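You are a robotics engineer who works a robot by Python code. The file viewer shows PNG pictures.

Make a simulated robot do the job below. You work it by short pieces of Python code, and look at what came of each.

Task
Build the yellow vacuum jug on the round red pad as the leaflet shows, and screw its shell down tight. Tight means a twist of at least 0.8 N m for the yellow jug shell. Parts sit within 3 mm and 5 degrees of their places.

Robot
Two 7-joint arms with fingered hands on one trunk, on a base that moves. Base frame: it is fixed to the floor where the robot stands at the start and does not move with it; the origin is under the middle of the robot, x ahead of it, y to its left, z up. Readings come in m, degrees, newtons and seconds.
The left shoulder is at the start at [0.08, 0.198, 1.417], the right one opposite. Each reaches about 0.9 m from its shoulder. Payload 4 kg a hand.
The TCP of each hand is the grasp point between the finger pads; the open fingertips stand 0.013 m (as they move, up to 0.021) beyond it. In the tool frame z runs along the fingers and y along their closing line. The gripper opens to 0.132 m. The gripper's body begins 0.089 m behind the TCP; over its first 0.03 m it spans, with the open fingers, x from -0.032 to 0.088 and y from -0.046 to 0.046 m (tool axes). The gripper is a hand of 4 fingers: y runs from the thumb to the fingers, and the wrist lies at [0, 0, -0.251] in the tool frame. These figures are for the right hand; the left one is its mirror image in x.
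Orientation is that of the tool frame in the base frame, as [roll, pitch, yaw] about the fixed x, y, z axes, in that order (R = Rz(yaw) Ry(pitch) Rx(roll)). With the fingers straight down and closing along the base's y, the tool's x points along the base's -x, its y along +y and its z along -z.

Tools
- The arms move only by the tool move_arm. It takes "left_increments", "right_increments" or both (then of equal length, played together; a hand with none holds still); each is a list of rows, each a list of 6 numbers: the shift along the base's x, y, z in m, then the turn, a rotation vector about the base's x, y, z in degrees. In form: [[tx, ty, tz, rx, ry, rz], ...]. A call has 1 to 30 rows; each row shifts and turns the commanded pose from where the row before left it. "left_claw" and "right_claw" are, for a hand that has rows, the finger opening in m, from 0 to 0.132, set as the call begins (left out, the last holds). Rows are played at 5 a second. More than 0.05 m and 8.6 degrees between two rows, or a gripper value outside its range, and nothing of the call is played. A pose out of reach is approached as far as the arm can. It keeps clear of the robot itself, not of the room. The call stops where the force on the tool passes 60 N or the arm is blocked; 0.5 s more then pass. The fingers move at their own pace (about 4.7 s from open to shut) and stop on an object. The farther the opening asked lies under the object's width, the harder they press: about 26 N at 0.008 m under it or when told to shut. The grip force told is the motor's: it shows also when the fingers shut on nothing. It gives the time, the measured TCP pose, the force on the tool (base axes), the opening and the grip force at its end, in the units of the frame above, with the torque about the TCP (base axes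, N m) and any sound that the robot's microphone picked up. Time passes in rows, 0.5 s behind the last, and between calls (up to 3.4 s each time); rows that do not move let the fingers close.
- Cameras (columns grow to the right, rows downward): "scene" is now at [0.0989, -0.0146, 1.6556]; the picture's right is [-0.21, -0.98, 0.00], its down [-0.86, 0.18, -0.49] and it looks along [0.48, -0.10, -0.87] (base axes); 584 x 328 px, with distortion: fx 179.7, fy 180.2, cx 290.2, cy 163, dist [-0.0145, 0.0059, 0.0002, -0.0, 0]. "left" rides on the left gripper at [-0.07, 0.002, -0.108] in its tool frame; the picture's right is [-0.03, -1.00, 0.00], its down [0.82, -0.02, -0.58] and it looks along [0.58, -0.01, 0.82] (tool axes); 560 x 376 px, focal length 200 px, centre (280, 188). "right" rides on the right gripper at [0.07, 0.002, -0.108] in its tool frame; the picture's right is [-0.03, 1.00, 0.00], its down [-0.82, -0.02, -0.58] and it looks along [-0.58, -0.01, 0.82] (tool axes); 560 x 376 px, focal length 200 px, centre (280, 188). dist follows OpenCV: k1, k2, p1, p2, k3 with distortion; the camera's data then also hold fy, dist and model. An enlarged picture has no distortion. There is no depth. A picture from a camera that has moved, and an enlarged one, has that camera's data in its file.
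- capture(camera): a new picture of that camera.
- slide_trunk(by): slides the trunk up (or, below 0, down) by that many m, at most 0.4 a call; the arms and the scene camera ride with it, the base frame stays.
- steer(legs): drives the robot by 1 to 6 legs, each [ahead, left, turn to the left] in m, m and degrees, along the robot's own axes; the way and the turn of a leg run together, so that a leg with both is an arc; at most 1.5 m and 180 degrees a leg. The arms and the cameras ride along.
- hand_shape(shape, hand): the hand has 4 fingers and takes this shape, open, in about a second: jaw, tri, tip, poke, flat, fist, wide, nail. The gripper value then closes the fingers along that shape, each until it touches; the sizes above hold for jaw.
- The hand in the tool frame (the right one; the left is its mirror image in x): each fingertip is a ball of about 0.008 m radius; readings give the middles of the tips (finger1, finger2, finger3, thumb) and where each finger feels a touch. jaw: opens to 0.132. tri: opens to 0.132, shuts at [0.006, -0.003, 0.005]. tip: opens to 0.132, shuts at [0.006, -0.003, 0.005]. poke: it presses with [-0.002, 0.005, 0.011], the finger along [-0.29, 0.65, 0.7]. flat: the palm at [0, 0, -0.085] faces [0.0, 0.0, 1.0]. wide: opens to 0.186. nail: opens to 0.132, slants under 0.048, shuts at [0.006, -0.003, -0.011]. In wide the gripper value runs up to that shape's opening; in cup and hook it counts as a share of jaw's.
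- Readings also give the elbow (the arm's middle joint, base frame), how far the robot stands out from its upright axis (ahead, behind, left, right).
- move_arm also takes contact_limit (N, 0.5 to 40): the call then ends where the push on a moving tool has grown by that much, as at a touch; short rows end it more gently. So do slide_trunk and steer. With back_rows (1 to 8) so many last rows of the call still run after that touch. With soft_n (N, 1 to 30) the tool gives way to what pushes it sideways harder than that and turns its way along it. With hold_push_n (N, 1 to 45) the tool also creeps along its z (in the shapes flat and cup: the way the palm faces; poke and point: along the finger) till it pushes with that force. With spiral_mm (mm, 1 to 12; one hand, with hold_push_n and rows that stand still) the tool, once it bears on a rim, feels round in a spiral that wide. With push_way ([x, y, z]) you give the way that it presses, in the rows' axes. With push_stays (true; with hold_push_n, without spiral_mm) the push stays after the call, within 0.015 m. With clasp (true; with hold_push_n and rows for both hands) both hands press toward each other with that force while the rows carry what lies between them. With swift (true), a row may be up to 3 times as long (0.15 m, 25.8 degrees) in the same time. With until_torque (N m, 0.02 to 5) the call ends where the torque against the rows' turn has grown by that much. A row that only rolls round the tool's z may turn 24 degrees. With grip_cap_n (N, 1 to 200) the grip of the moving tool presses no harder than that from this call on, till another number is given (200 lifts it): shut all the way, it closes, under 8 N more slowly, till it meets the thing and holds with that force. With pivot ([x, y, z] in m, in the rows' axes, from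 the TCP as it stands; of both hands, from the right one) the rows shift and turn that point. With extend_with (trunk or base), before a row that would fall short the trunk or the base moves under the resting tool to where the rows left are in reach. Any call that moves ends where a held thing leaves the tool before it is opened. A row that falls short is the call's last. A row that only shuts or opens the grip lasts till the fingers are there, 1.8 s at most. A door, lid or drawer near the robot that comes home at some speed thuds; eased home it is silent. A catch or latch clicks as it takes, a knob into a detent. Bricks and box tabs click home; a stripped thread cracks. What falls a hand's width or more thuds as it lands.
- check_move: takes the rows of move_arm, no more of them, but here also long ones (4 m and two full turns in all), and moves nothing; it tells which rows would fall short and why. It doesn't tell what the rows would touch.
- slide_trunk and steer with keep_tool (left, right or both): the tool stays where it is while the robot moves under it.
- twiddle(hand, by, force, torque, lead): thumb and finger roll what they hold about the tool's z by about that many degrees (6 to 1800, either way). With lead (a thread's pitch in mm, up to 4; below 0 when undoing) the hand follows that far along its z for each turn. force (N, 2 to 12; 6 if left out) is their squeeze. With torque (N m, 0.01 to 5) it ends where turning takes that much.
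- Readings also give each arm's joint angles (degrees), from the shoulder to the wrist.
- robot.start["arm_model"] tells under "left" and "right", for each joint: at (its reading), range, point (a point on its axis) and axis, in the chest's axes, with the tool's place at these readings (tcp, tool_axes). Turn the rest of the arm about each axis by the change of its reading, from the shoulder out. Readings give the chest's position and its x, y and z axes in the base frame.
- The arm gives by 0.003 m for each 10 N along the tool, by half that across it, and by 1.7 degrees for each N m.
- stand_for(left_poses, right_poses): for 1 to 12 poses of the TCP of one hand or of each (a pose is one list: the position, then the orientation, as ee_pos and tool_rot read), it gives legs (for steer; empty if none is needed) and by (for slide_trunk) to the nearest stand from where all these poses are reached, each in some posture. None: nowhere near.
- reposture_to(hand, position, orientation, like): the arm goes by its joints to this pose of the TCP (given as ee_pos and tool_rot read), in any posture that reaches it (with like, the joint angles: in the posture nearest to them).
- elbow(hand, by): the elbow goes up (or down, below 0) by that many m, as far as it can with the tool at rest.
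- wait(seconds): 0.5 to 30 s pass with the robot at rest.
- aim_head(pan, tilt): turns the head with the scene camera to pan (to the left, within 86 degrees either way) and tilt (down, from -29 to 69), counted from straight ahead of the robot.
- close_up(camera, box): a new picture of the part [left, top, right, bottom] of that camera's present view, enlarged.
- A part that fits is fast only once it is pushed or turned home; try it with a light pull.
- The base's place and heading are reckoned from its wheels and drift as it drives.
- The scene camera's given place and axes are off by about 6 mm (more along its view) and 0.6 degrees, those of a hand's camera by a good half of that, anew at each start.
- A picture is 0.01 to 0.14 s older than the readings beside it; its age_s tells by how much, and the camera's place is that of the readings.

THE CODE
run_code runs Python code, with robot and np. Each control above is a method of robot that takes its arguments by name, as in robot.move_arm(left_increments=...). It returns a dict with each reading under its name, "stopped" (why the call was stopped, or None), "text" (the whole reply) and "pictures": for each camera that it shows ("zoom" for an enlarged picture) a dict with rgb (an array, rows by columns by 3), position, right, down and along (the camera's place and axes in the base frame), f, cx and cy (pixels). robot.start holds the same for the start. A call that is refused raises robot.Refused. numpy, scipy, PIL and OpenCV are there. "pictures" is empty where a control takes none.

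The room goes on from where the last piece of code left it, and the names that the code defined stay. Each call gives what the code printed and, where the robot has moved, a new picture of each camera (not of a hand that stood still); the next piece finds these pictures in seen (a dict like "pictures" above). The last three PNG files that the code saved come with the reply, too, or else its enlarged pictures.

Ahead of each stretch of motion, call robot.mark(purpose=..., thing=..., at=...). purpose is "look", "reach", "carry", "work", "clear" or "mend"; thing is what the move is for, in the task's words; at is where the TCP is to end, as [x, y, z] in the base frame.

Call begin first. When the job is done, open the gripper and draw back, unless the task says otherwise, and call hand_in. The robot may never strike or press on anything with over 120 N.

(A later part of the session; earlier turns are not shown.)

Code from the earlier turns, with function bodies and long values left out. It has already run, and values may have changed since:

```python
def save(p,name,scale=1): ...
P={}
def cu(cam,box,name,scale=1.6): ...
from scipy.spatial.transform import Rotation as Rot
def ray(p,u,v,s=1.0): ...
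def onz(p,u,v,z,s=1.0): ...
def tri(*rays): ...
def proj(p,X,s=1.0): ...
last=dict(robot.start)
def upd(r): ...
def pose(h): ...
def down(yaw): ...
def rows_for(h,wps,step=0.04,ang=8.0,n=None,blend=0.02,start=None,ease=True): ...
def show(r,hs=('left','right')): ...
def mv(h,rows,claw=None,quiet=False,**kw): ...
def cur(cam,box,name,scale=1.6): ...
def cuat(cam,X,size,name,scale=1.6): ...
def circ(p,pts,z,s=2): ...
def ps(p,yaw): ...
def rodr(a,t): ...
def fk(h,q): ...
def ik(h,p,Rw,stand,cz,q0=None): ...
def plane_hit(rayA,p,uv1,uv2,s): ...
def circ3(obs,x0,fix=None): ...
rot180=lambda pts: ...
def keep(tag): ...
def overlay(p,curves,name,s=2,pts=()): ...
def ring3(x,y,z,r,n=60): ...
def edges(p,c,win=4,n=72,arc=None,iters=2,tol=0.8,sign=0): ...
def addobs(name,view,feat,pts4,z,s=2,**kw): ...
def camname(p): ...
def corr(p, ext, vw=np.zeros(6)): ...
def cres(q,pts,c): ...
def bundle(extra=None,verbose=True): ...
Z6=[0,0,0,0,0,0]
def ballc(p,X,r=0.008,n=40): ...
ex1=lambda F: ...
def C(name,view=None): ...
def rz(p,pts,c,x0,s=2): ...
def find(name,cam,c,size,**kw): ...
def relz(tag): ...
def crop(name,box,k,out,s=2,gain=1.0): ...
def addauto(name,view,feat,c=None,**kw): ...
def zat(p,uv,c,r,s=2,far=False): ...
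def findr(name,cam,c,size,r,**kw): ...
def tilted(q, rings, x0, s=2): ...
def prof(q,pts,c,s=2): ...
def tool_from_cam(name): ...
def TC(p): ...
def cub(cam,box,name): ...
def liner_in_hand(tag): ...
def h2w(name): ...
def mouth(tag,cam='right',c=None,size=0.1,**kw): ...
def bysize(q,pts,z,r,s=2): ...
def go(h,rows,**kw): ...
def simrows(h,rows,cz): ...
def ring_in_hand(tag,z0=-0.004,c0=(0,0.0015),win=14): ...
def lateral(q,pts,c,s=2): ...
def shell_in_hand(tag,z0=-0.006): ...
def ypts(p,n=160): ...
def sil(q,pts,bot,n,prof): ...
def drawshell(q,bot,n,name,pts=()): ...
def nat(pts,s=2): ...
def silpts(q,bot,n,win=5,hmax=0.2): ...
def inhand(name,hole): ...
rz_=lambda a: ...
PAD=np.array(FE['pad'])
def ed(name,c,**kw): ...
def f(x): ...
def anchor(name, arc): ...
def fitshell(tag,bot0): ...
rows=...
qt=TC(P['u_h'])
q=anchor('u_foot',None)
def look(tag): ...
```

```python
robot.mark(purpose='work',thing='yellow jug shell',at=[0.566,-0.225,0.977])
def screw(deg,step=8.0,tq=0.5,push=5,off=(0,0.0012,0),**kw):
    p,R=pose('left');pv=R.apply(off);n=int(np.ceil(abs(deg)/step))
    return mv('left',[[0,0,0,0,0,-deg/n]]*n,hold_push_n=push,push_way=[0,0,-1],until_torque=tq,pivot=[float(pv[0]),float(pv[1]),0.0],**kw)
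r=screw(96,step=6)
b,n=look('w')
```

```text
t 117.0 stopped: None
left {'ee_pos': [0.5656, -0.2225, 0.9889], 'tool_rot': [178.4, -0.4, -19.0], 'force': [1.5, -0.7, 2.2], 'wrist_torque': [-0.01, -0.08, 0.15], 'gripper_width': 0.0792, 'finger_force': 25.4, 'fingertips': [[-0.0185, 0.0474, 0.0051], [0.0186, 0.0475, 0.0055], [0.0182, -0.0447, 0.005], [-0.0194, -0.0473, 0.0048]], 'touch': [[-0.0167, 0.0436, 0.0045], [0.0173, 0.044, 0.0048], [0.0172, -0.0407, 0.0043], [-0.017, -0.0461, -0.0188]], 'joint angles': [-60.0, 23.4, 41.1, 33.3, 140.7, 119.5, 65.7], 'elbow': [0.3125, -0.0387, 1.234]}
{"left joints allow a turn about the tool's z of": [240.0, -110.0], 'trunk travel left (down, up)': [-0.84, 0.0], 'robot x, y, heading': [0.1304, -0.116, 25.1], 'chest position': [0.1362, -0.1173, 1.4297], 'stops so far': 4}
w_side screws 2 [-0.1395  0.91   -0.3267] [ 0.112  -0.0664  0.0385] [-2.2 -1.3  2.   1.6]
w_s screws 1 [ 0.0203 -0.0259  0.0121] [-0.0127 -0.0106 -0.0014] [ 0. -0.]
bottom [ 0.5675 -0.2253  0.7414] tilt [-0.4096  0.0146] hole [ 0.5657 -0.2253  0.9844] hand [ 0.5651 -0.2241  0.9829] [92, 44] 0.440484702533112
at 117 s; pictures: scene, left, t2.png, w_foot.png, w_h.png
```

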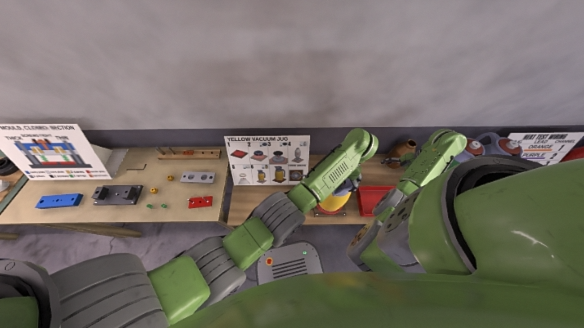

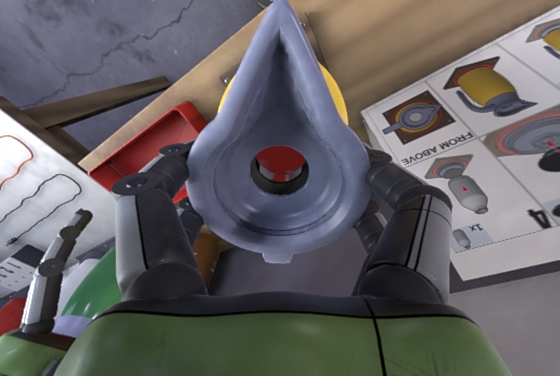

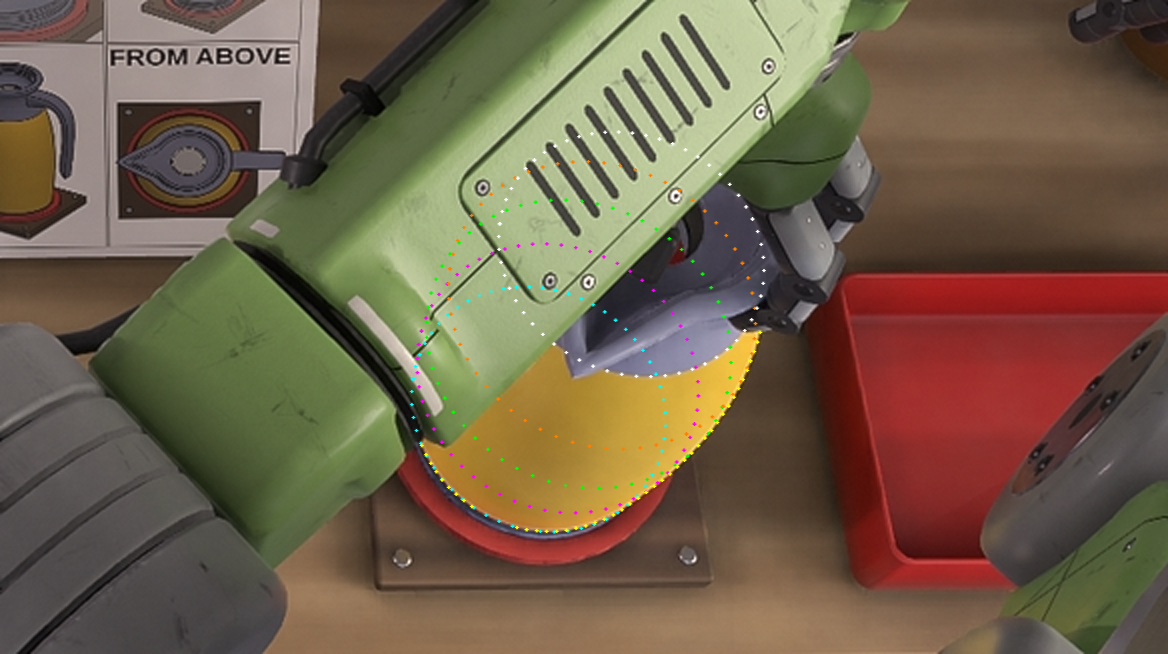

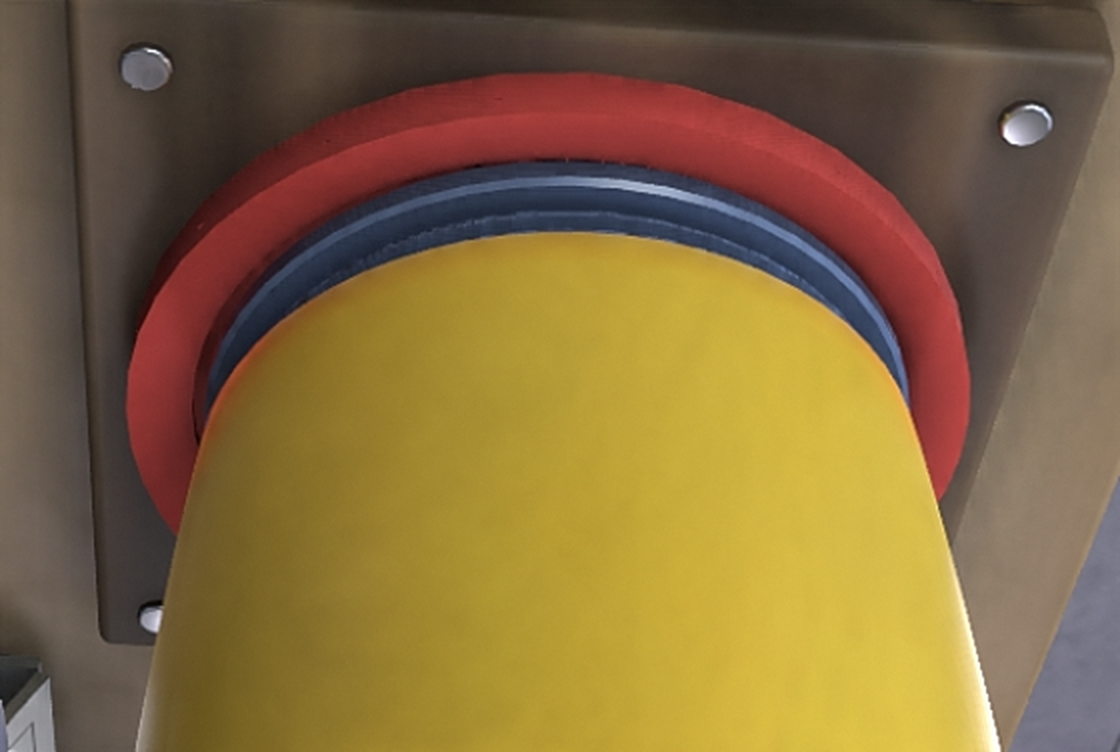

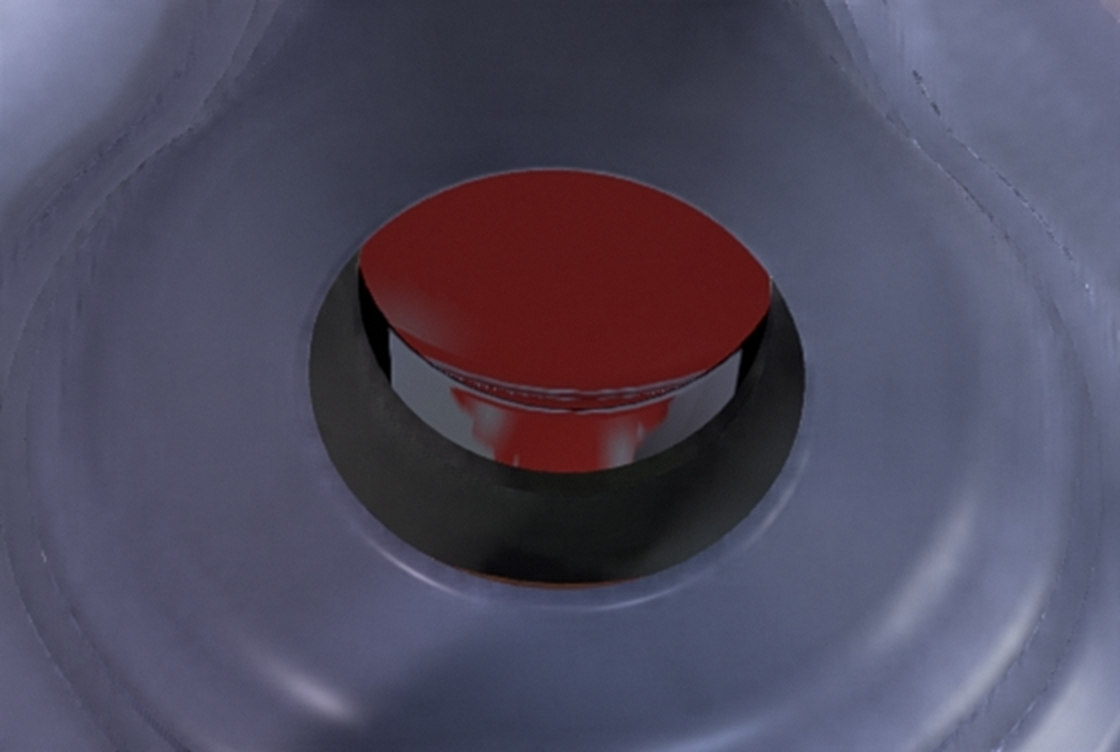

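```python
r=screw(230,step=8.3)
b,n=look('x')
```

```text
t 123.0 stopped: None
left {'ee_pos': [0.5645, -0.224, 0.9865], 'tool_rot': [178.6, -0.5, 111.1], 'force': [0.7, 0.5, 2.8], 'wrist_torque': [-0.05, -0.03, 0.12], 'gripper_width': 0.0791, 'finger_force': 25.9, 'fingertips': [[-0.0185, 0.0474, 0.0051], [0.0186, 0.0475, 0.0055], [0.0182, -0.0447, 0.005], [-0.0194, -0.0473, 0.0048]], 'touch': [[-0.0166, 0.044, 0.0038], [0.017, 0.0429, 0.004], [0.0171, -0.0407, 0.004], [-0.0166, -0.0455, -0.0188]], 'joint angles': [-61.4, 24.7, 59.1, 2.5, 146.1, 103.7, -154.7], 'elbow': [0.3142, -0.046, 1.2919]}
{"left joints allow a turn about the tool's z of": [10.0, -340.0], 'trunk travel left (down, up)': [-0.84, 0.0], 'robot x, y, heading': [0.1304, -0.1159, 25.1], 'chest position': [0.135, -0.1173, 1.4309], 'stops so far': 4}
x_side screws 2 [-0.0176  0.8836 -0.282 ] [ 0.1169 -0.0969  0.0448] [-2.  -1.6  1.8  1.9]
x_s screws 1 [ 0.0111 -0.0187  0.0077] [-0.0091 -0.0059 -0.0014] [ 0. -0.]
bottom [ 0.568  -0.2245  0.7388] tilt [-0.2742 -0.0407] hole [ 0.5669 -0.2247  0.9818] hand [ 0.566  -0.2234  0.9805] [97, 41] 0.454530897438013
at 123 s; pictures: scene, left, t2.png, x_foot.png, x_h.png
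```

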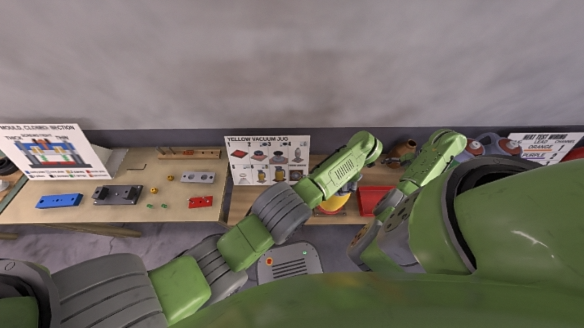

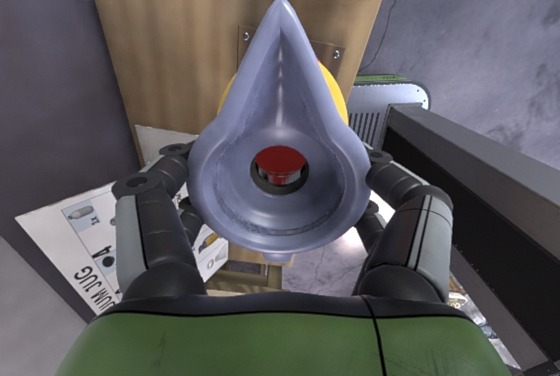

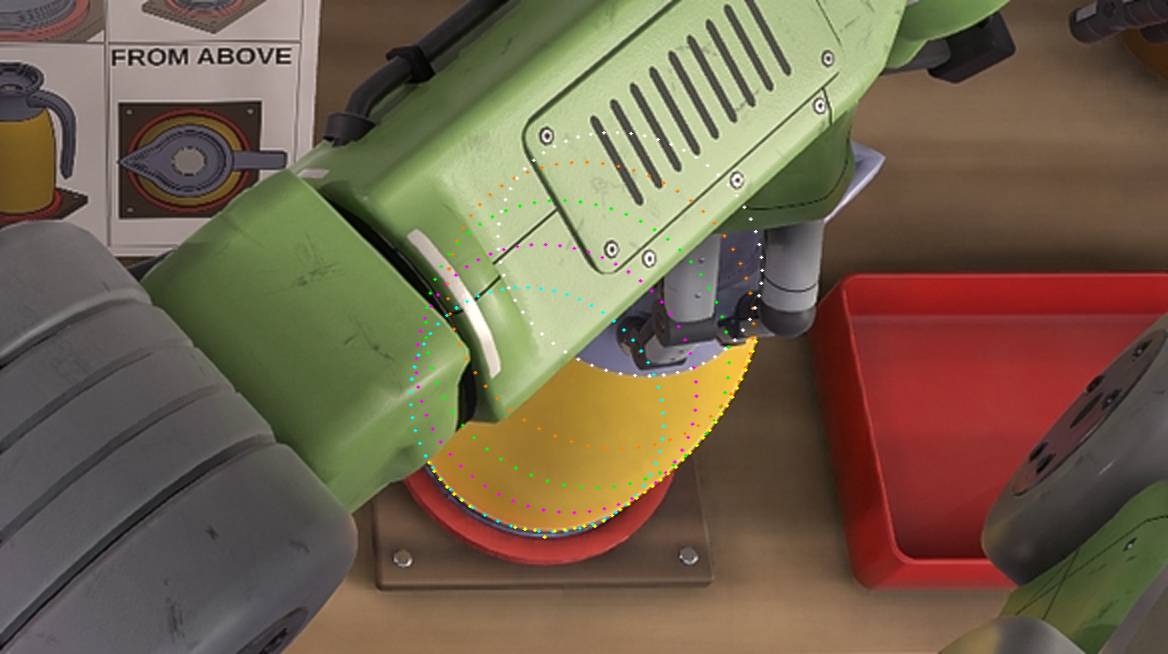

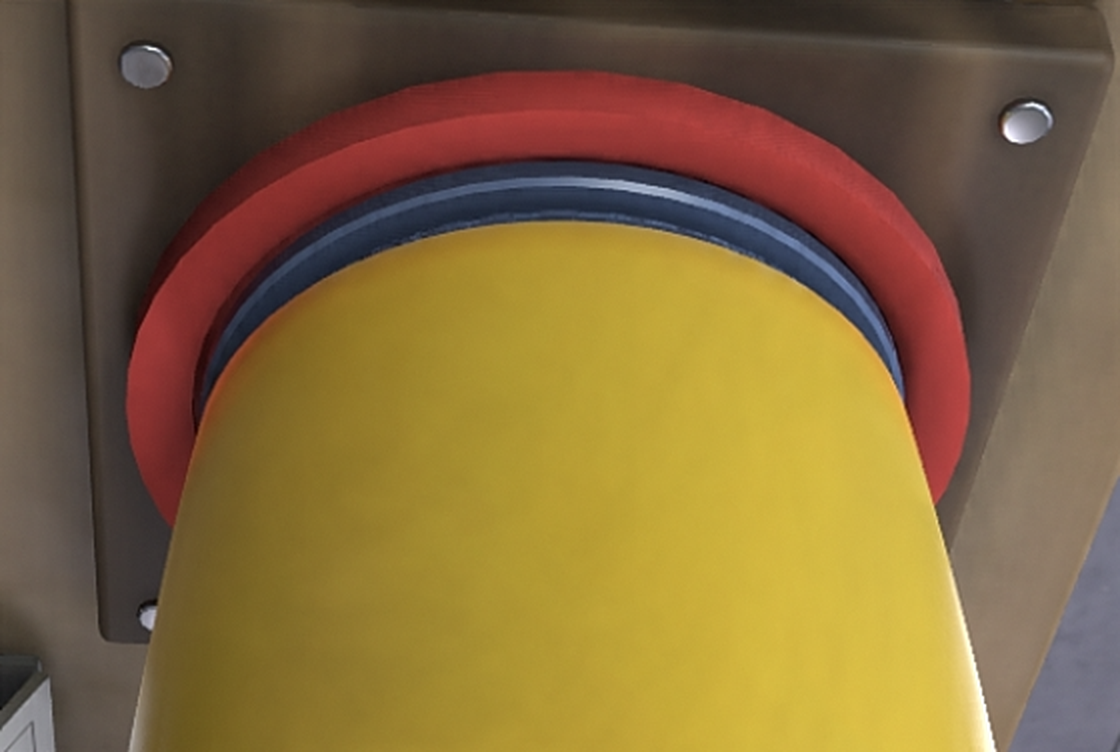

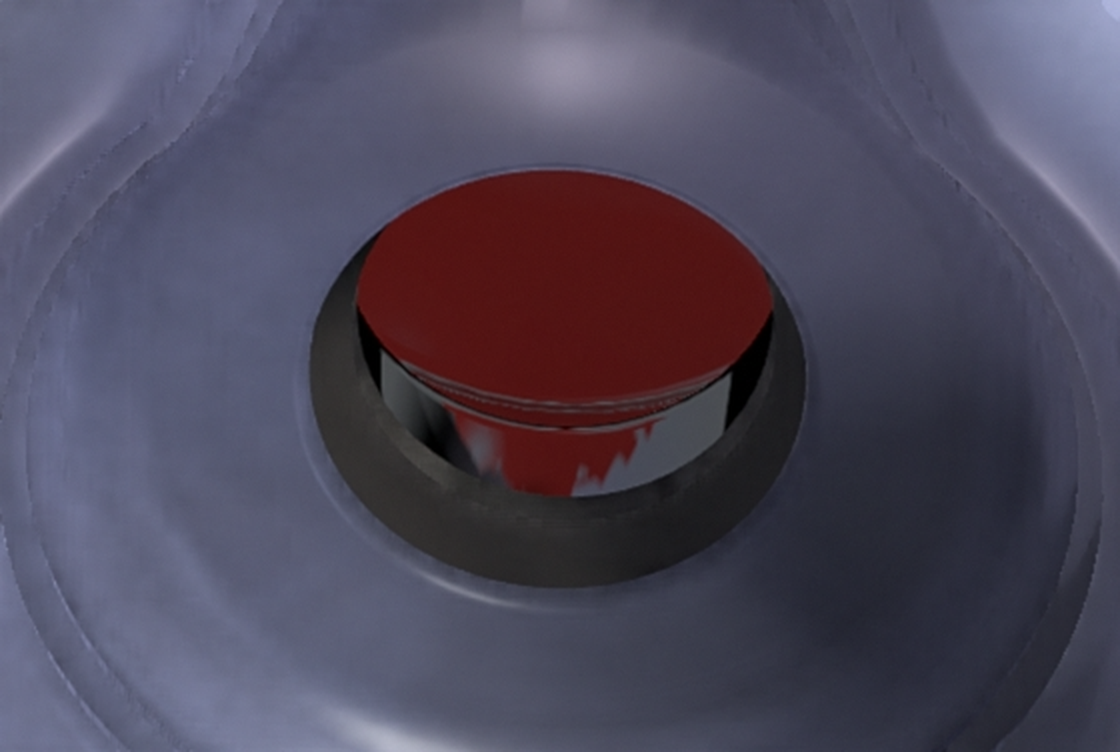

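```python
AX=np.array([0.5668,-0.2245])
def regrip(back,zgrip,roll=179.0,pitch=0.0):
    robot.mark(purpose='reach',thing='yellow jug shell',at=[float(AX[0]),float(AX[1]),float(zgrip)])
    p0,R0=pose('left');r=mv('left',[Z6],claw=0.116,quiet=True)
    if r['left_gripper_width']<0.11 or r['stopped']: show(r,('left',));return None
    p,R=pose('left');p[:2]=(p[:2]+p0[:2])/2;y0=last['left_tool_rot'][2]
    R1=Rot.from_euler('xyz',[roll,pitch,y0+back],degrees=True);t=np.r_[AX,zgrip]-R1.apply([0,0.001,0])*[1,1,0]
    n=int(np.ceil(back/22))+1;w=np.ones(n);w[0]=w[-1]=0.5;w/=w.sum();fix=np.degrees((R1*(rz_(back)*R).inv()).as_rotvec());d=t-p
    rows=[[0,0,0.012,0,0,0],[0,0,0.022,0,0,0],[0,0,0.013,0,0,0]]+[[d[0]*k,d[1]*k,0,0,0,back*k] for k in w]
    dz=d[2]-0.047;rows+=[[0,0,-0.003,*fix],[0,0,(dz+0.003)*0.35,0,0,0],[0,0,(dz+0.003)*0.4,0,0,0],[0,0,(dz+0.003)*0.25,0,0,0]]
    r=mv('left',[[float(x) for x in w_] for w_ in rows],swift=True);return r
def rim_in_hand(tag):
    z=cub('left',[170,60,395,280],tag+'_rim');qt=TC(z)
    pts,c=edges(qt,[0,-0.001,0.021,0.0533],win=9,iters=3,n=120,arc=[(205,250),(290,335),(140,165),(15,40)]);o=qt['position']
    print('rim',c,len(pts));overlay(qt,[ring3(*c),ring3(0,-0.001,-0.006,0.0205)],tag+'_rim',pts=pts);return c
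r=regrip(191,0.987)
c=rim_in_hand('y')
```

```text
t 129.2 stopped: None
left {'ee_pos': [0.5683, -0.226, 0.9847], 'tool_rot': [179.2, 0.2, -57.9], 'force': [-0.3, 0.2, -0.6], 'wrist_torque': [-0.02, 0.0, -0.03], 'gripper_width': 0.1144, 'finger_force': 0.1, 'fingertips': [[-0.0173, 0.0662, 0.0056], [0.0172, 0.0663, 0.0063], [0.0186, -0.0663, 0.0065], [-0.0179, -0.0659, 0.0052]], 'joint angles': [-60.3, 29.4, 27.2, 43.8, 136.4, 125.6, 23.5], 'elbow': [0.3184, -0.0435, 1.2163]}
{"left joints allow a turn about the tool's z of": [200.0, -150.0], 'trunk travel left (down, up)': [-0.839, 0.001], 'robot x, y, heading': [0.1304, -0.1159, 25.1], 'chest position': [0.1358, -0.1177, 1.4269], 'stops so far': 4}
rim [ 0.0022 -0.0012  0.021   0.0556] 30
at 129 s; pictures: scene, left, y_rim.png
```

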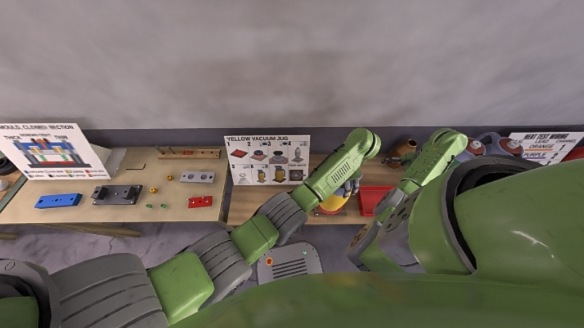

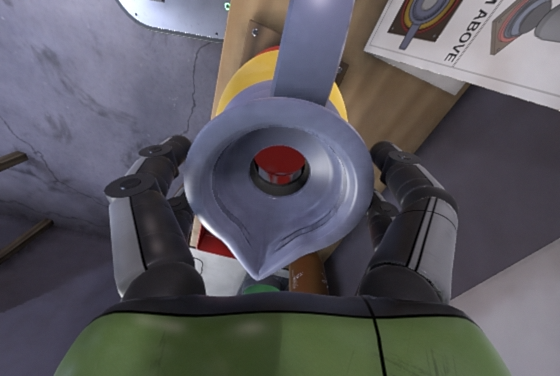

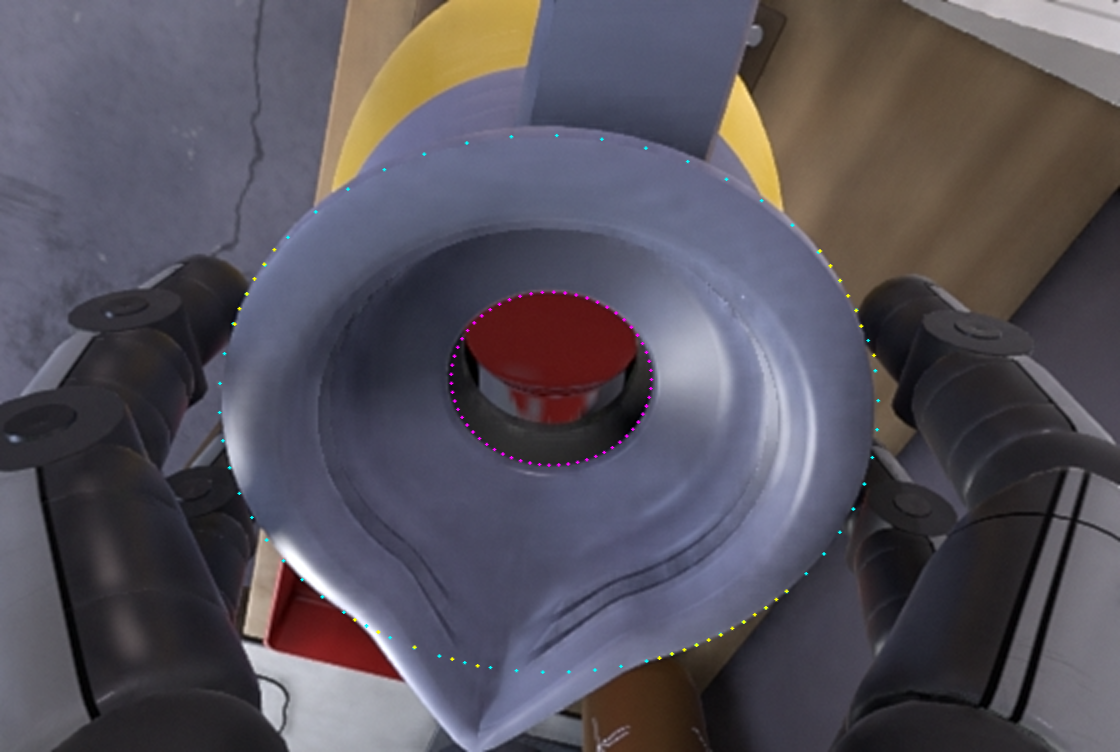

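```python
r=mv('left',[[0,0,0.002,0,0,0],Z6,Z6,Z6,Z6],claw=0.06,grip_cap_n=26)
if not r['stopped'] and r['left_finger_force']>15:
    robot.mark(purpose='work',thing='yellow jug shell',at=[0.567,-0.225,0.977])
    r=screw(192,step=8.3)
b,n=look('z')
```

```text
t 131.4 stopped: None
left {'ee_pos': [0.5683, -0.2249, 0.9866], 'tool_rot': [178.9, 0.0, -58.0], 'force': [0.7, 0.1, -0.3], 'mean force': [-0.18, -0.57, 0.04], 'wrist_torque': [-0.08, -0.05, 0.01], 'gripper_width': 0.0798, 'finger_force': 25.9, 'fingertips': [[-0.0182, 0.0478, 0.0058], [0.0179, 0.0481, 0.0056], [0.018, -0.044, 0.0047], [-0.018, -0.0479, 0.0052]], 'touch': [[-0.0161, 0.0439, 0.0039], [0.0165, 0.0438, 0.0041], [0.0166, -0.04, 0.0047], [-0.0177, -0.0472, -0.0204]], 'joint angles': [-60.2, 29.2, 27.5, 44.0, 136.5, 125.9, 23.2], 'elbow': [0.3167, -0.044, 1.2164]}
{"left joints allow a turn about the tool's z of": [200.0, -150.0], 'trunk travel left (down, up)': [-0.839, 0.001], 'robot x, y, heading': [0.1304, -0.1159, 25.1], 'chest position': [0.1363, -0.1179, 1.4269], 'stops so far': 4}
t 136.7 stopped: None
left {'ee_pos': [0.566, -0.2256, 0.9837], 'tool_rot': [178.9, -0.4, 110.1], 'force': [-1.6, 2.8, 4.9], 'wrist_torque': [0.15, 0.11, 0.11], 'gripper_width': 0.0793, 'finger_force': 26.1, 'fingertips': [[-0.0182, 0.0478, 0.0058], [0.0179, 0.0481, 0.0056], [0.018, -0.044, 0.0047], [-0.018, -0.0479, 0.0052]], 'touch': [[-0.0166, 0.0434, 0.0043], [0.0161, 0.0437, 0.0047], [0.0154, -0.039, 0.0053], [-0.0178, -0.0467, -0.0194]], 'joint angles': [-61.4, 23.8, 48.0, 21.5, 141.4, 113.5, -160.9], 'elbow': [0.3134, -0.0438, 1.2527]}
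{"left joints allow a turn about the tool's z of": [10.0, -340.0], 'trunk travel left (down, up)': [-0.839, 0.001], 'robot x, y, heading': [0.1304, -0.1159, 25.1], 'chest position': [0.1341, -0.1167, 1.427], 'stops so far': 4}
z_side screws 2 [ 0.0805  0.2707 -0.2185] [ 0.0226 -0.0563  0.0111] [-0.9 -0.7  0.7  0.7]
z_s screws 1 [ 0.0304 -0.0139  0.0125] [-0.0074 -0.0151  0.0013] [ 0. -0.]
bottom [ 0.5687 -0.2244  0.7377] tilt [ 0.0531 -0.4545] hole [ 0.569  -0.2264  0.9807] hand [ 0.5675 -0.225   0.9777] [94, 38] 0.643072805827986
at 137 s; pictures: scene, left, t2.png, z_foot.png, z_h.png
```

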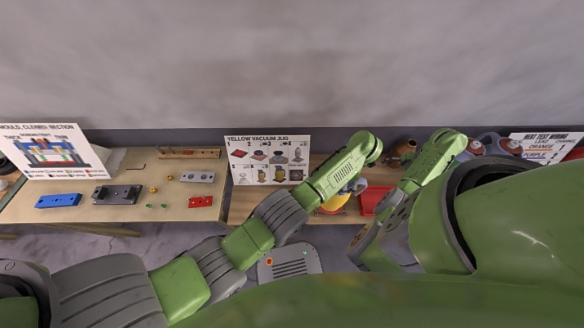

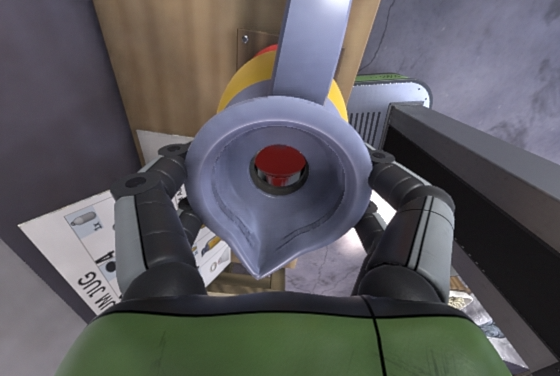

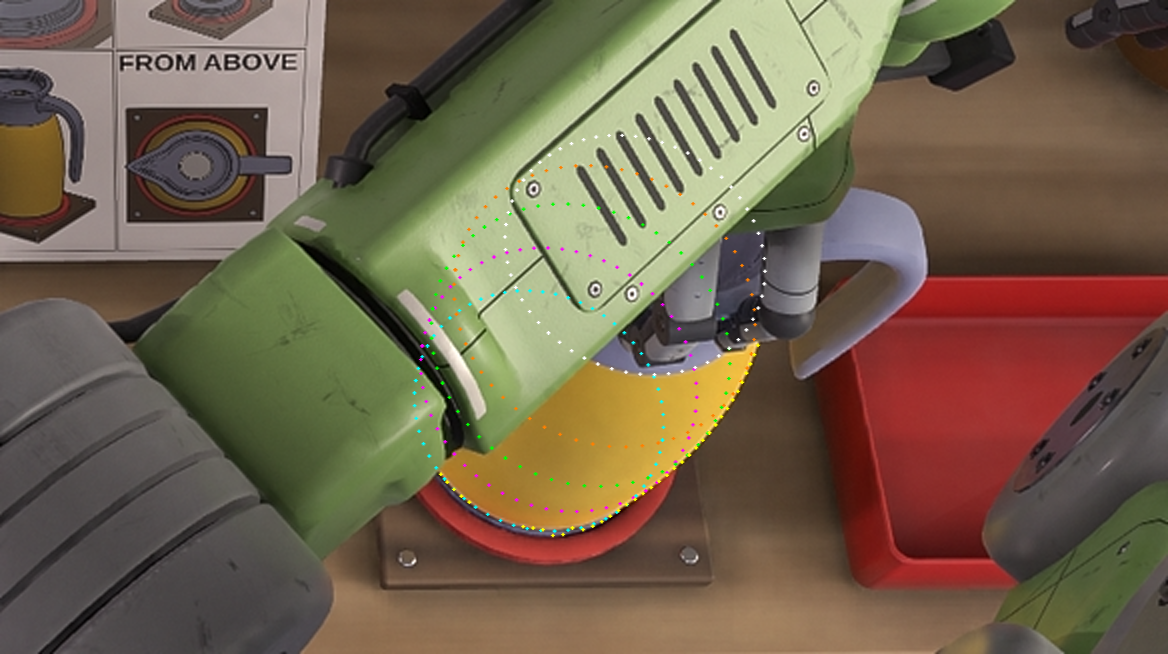

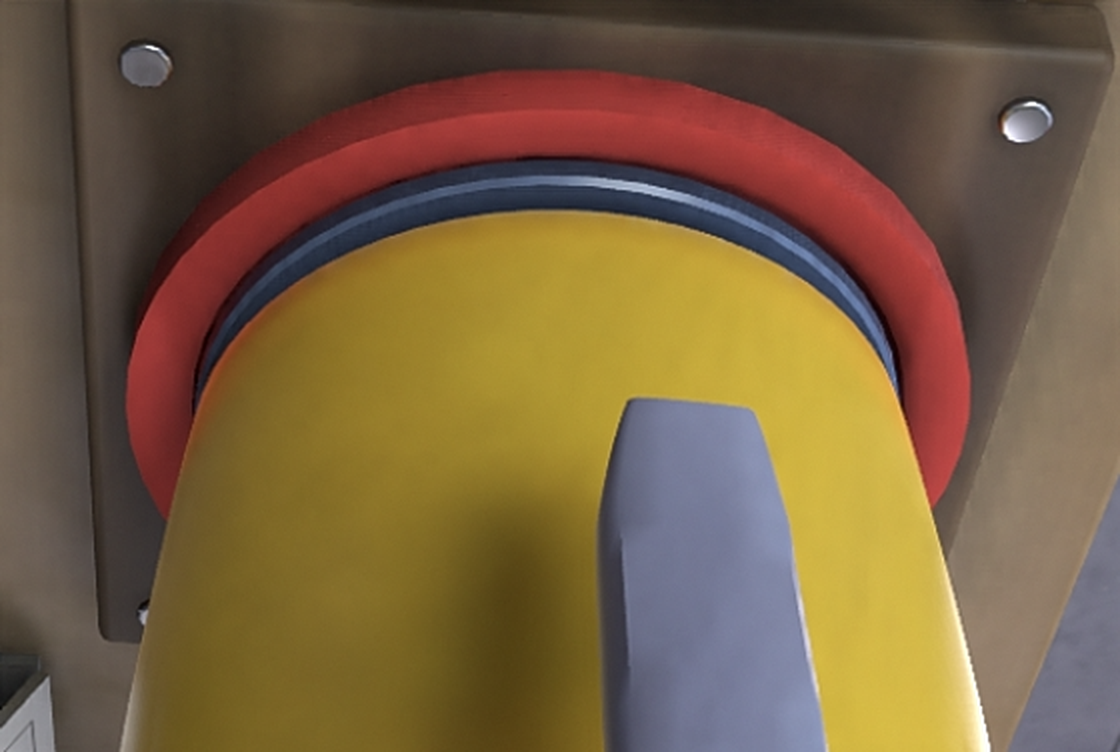

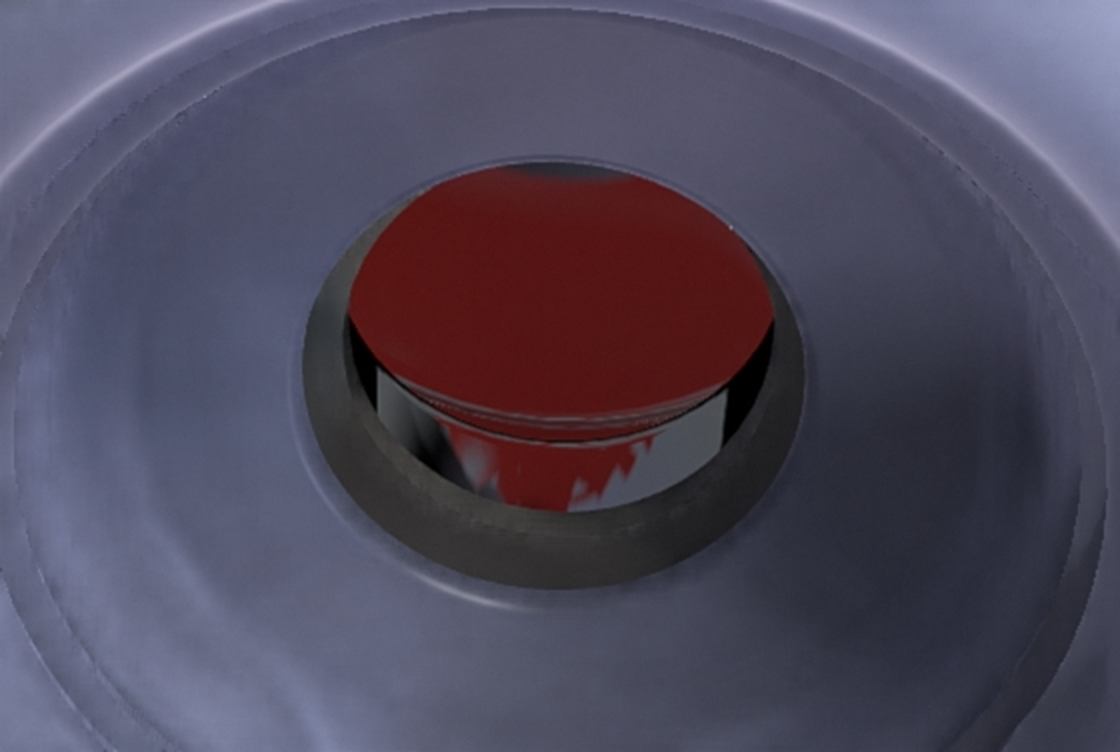

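```python
AX=np.array([0.5670,-0.2244])
r=regrip(334,0.9855)
c=rim_in_hand('aa')
```

```text
t 144.6 stopped: None
left {'ee_pos': [0.5648, -0.2256, 0.9814], 'tool_rot': [179.3, -0.2, 83.8], 'force': [-0.3, 0.4, 1.1], 'wrist_torque': [0.02, -0.02, 0.01], 'gripper_width': 0.1147, 'finger_force': 0.2, 'fingertips': [[-0.0187, 0.0653, 0.0057], [0.0182, 0.067, 0.0046], [0.0185, -0.0661, 0.0053], [-0.0187, -0.0661, 0.0046]], 'joint angles': [-61.1, 37.4, 3.8, 63.9, 131.4, 131.6, 161.8], 'elbow': [0.3127, -0.0433, 1.1885]}
{"left joints allow a turn about the tool's z of": [340.0, -10.0], 'trunk travel left (down, up)': [-0.836, 0.004], 'robot x, y, heading': [0.1304, -0.1159, 25.1], 'chest position': [0.1351, -0.1184, 1.4255], 'stops so far': 4}
rim [ 0.0062 -0.0013  0.021   0.0554] 26
at 145 s; pictures: scene, left, aa_rim.png
```

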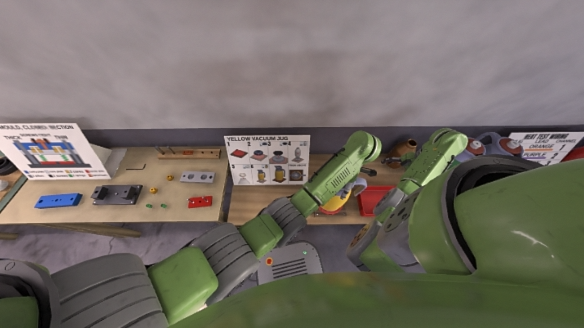

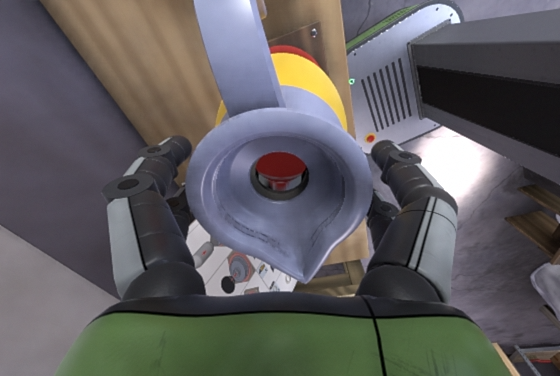

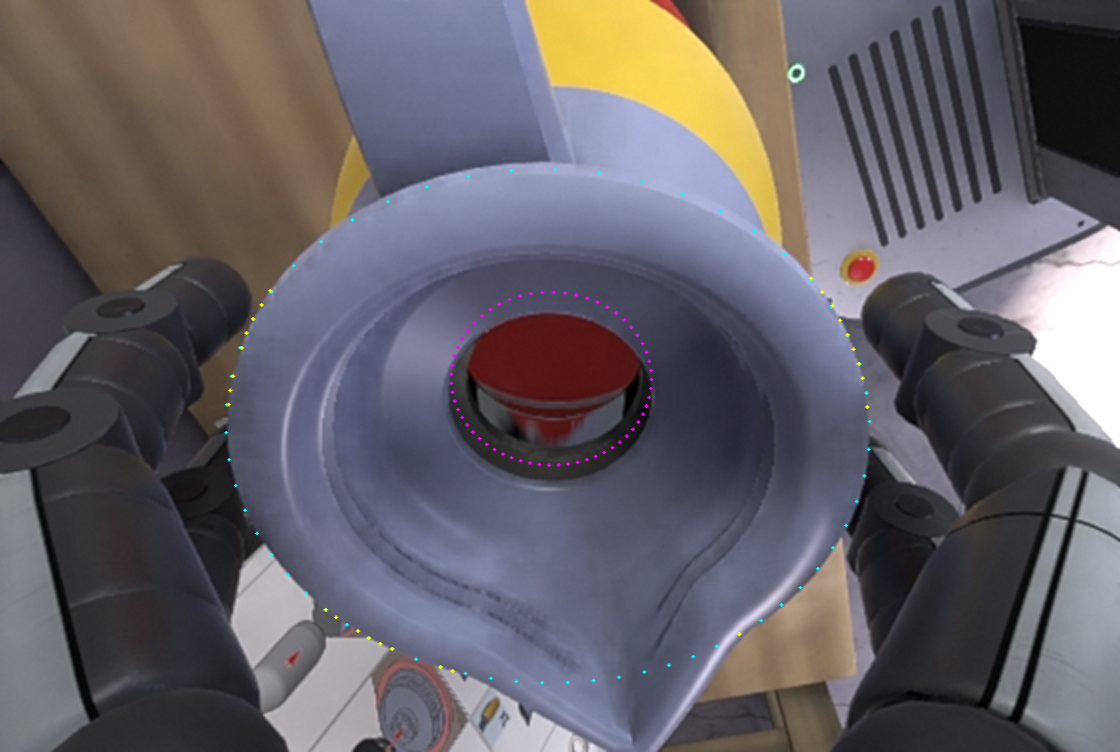

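```python
r=mv('left',[[0.0005,0.002,0.0035,0,0,0],Z6,Z6,Z6,Z6],claw=0.06,grip_cap_n=26)
if not r['stopped'] and r['left_finger_force']>15:
    robot.mark(purpose='work',thing='yellow jug shell',at=[0.567,-0.225,0.977])
    r=screw(168,step=8.4,off=(0,0.0015,0))
    if not r['stopped']: r=screw(166,step=8.4,off=(0,0.0015,0))
b,n=look('ab')
```

```text
t 146.7 stopped: None
left {'ee_pos': [0.5665, -0.2232, 0.9853], 'tool_rot': [179.0, -0.4, 83.8], 'force': [1.4, 0.3, -2.0], 'mean force': [0.46, 0.06, -0.17], 'wrist_torque': [0.05, -0.18, 0.0], 'gripper_width': 0.0804, 'finger_force': 25.8, 'fingertips': [[-0.0186, 0.0474, 0.0043], [0.0177, 0.0486, 0.0051], [0.0174, -0.0456, 0.0055], [-0.0189, -0.0482, 0.0054]], 'touch': [[-0.0162, 0.0436, 0.0041], [0.0158, 0.0437, 0.0034], [0.0159, -0.0422, 0.0049], [-0.0164, -0.0475, -0.0203]], 'joint angles': [-61.1, 36.7, 4.4, 64.8, 130.3, 132.7, 161.0], 'elbow': [0.3135, -0.0422, 1.188]}
{"left joints allow a turn about the tool's z of": [340.0, -10.0], 'trunk travel left (down, up)': [-0.836, 0.004], 'robot x, y, heading': [0.1304, -0.1159, 25.1], 'chest position': [0.1355, -0.1185, 1.4271], 'stops so far': 4}
t 151.1 stopped: None
left {'ee_pos': [0.5692, -0.2243, 0.9838], 'tool_rot': [178.5, -0.3, -83.9], 'force': [-1.9, 1.6, 4.3], 'wrist_torque': [-0.24, 0.32, 0.14], 'gripper_width': 0.0802, 'finger_force': 25.9, 'fingertips': [[-0.018, 0.0476, 0.0046], [0.0177, 0.0486, 0.0051], [0.0174, -0.0456, 0.0055], [-0.0193, -0.0468, 0.0053]], 'touch': [[-0.0152, 0.0428, 0.0042], [0.0165, 0.0443, 0.0045], [0.016, -0.0423, 0.0036], [-0.0164, -0.0478, -0.0199]], 'joint angles': [-60.0, 34.0, 17.3, 50.2, 135.5, 128.1, -4.2], 'elbow': [0.3192, -0.0453, 1.2063]}
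{"left joints allow a turn about the tool's z of": [170.0, -170.0], 'trunk travel left (down, up)': [-0.836, 0.004], 'robot x, y, heading': [0.1304, -0.1159, 25.1], 'chest position': [0.1333, -0.1177, 1.4254], 'stops so far': 4}
t 155.6 stopped: None
left {'ee_pos': [0.5673, -0.2237, 0.98], 'tool_rot': [178.5, -0.4, 109.7], 'force': [-1.5, 2.6, 5.0], 'wrist_torque': [0.35, -0.18, 0.18], 'gripper_width': 0.0801, 'finger_force': 26.2, 'fingertips': [[-0.018, 0.0476, 0.0046], [0.0177, 0.0486, 0.0051], [0.0174, -0.0456, 0.0055], [-0.0193, -0.0468, 0.0053]], 'touch': [[-0.0162, 0.0426, 0.0041], [0.016, 0.0437, 0.0037], [0.0157, -0.0422, 0.005], [-0.0159, -0.0476, -0.0198]], 'joint angles': [-61.4, 25.6, 37.1, 34.5, 138.1, 119.2, -164.3], 'elbow': [0.3139, -0.0435, 1.2319]}
{"left joints allow a turn about the tool's z of": [10.0, -340.0], 'trunk travel left (down, up)': [-0.836, 0.004], 'robot x, y, heading': [0.1304, -0.1159, 25.1], 'chest position': [0.1335, -0.1176, 1.4254], 'stops so far': 4}
ab_side screws 2 [ 0.0622  0.2971 -0.1951] [ 0.0319 -0.0641  0.0262] [-0.9 -1.   0.7  1. ]
ab_s screws 1 [ 0.0199 -0.0382  0.015 ] [-0.0184 -0.0108 -0.0031] [ 0. -0.]
bottom [ 0.5695 -0.2244  0.7331] tilt [ 0.0113 -0.1114] hole [ 0.5695 -0.2249  0.976 ] hand [ 0.5688 -0.2231  0.974 ] [81, 39] 0.7026107949912163
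at 156 s; pictures: scene, left, t2.png, ab_foot.png, ab_h.png
```

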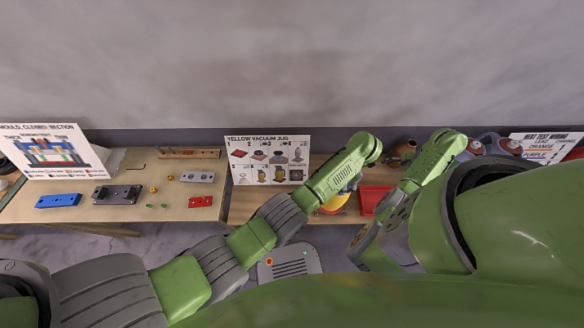

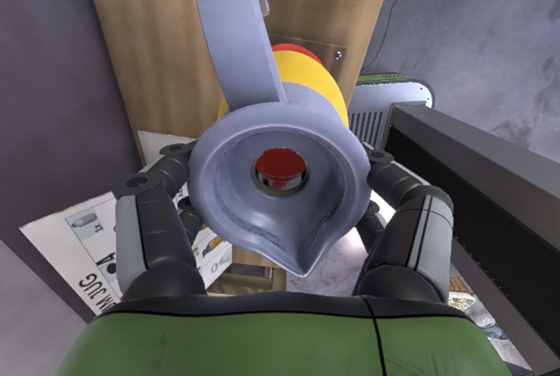

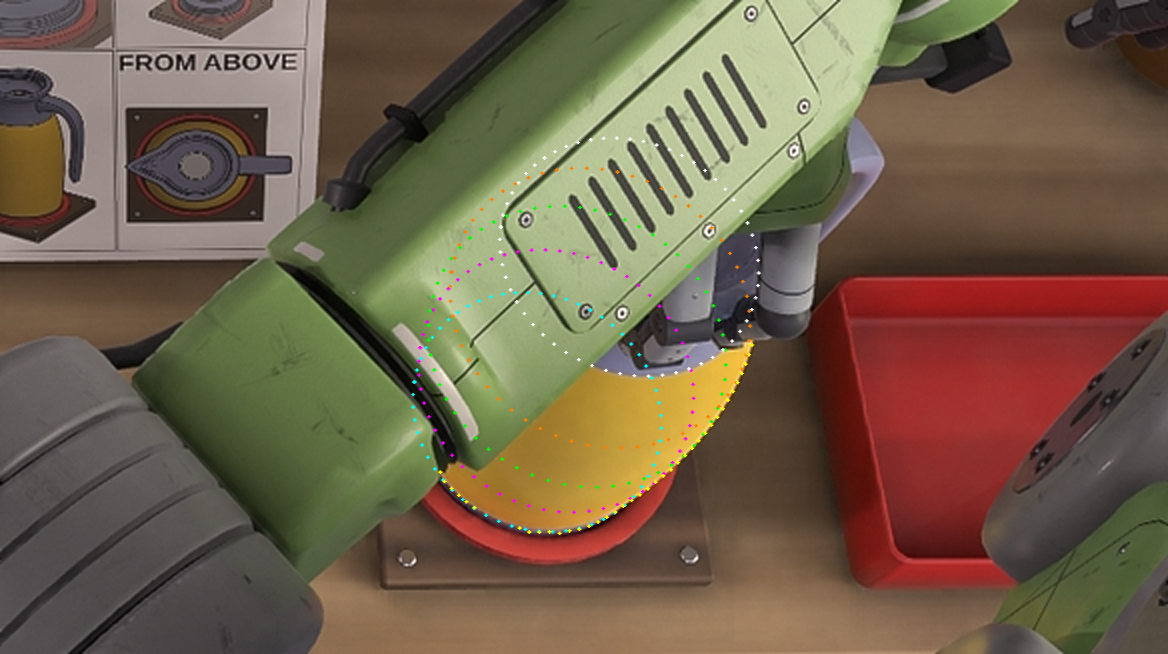

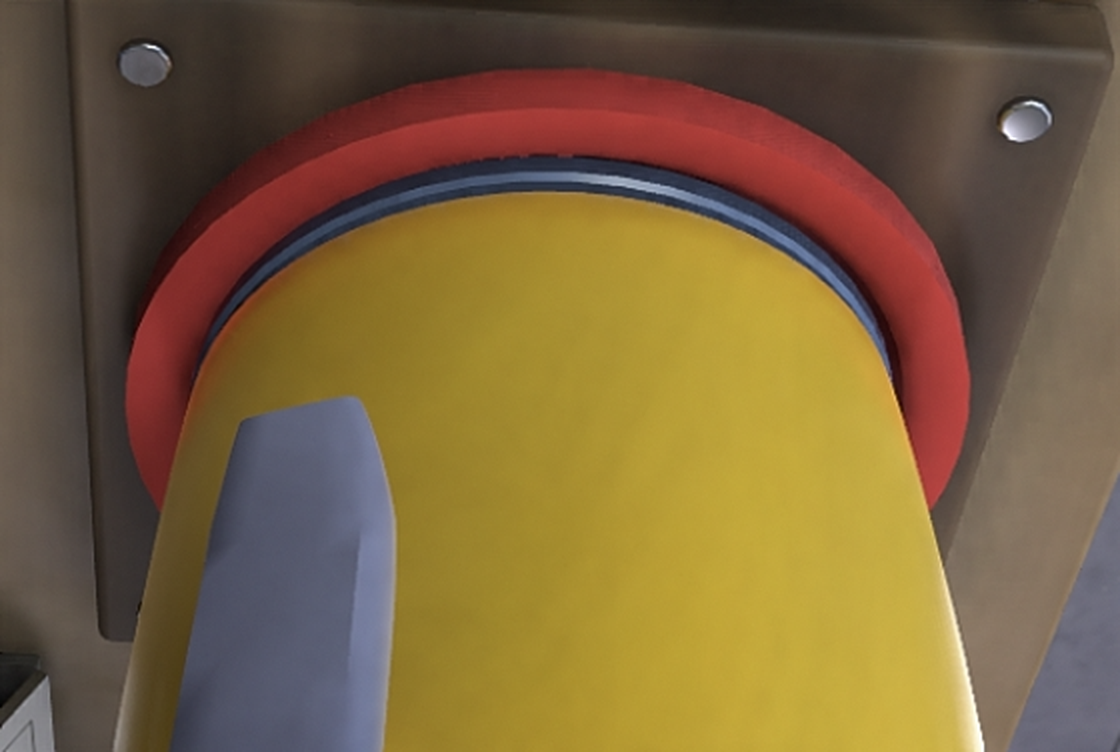

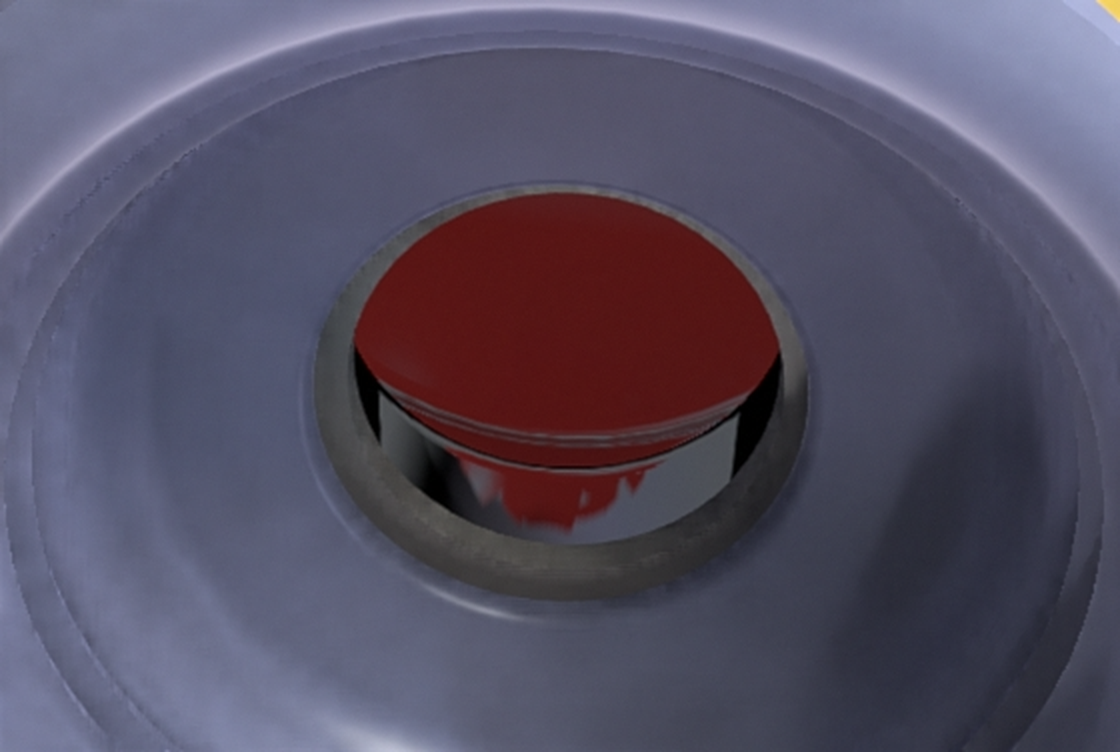

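```python
AX=np.array([0.5683,-0.2235])
r=regrip(205,0.9825,roll=178.9,pitch=-0.2)
def centre(tag):
    z=cub('left',[170,60,395,280],tag+'_rim');qt=TC(z);o=qt['position']
    pts,c=edges(qt,[0.001,-0.001,0.021,0.0545],win=10,iters=3,n=180,arc=[(10,55),(125,170),(185,225),(315,355)],tol=1.2)
    a=o+(c[:3]-o)*0.0536/c[3];print('rim in hand',a,len(pts));overlay(qt,[ring3(*c),ring3(0,-0.001,-0.006,0.0205)],tag+'_rim',pts=pts);return a
a=centre('ac')
for nme in ['y_rim','aa_rim','o_h']:
    qt=TC(P[nme]);o=qt['position'];pts,c=edges(qt,[0.001,-0.001,0.021,0.0545],win=10,iters=3,n=180,arc=[(10,55),(125,170),(185,225),(315,355)],tol=1.2);print(nme,o+(c[:3]-o)*0.0536/c[3])
```

```text
t 162.1 stopped: None
left {'ee_pos': [0.5699, -0.2237, 0.9794], 'tool_rot': [178.6, 0.3, -45.1], 'force': [0.5, -0.2, 0.0], 'wrist_torque': [-0.05, -0.02, 0.03], 'gripper_width': 0.1176, 'finger_force': 0.0, 'fingertips': [[-0.0182, 0.0655, 0.0063], [0.0178, 0.0666, 0.0057], [0.0182, -0.0656, 0.0056], [-0.018, -0.0664, 0.0045]], 'joint angles': [-59.8, 36.3, 9.6, 56.8, 134.8, 129.3, 33.7], 'elbow': [0.3213, -0.0406, 1.199]}
{"left joints allow a turn about the tool's z of": [210.0, -140.0], 'trunk travel left (down, up)': [-0.836, 0.004], 'robot x, y, heading': [0.1304, -0.1159, 25.1], 'chest position': [0.1351, -0.1184, 1.4267], 'stops so far': 4}
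rim in hand [-0.0004 -0.0013  0.0235] 73
y_rim [-0.0005 -0.0012  0.024 ]
aa_rim [ 0.0033 -0.001   0.0243]
o_h [ 0.0005 -0.0004  0.0202]
at 162 s; pictures: scene, left, ac_rim.png
```

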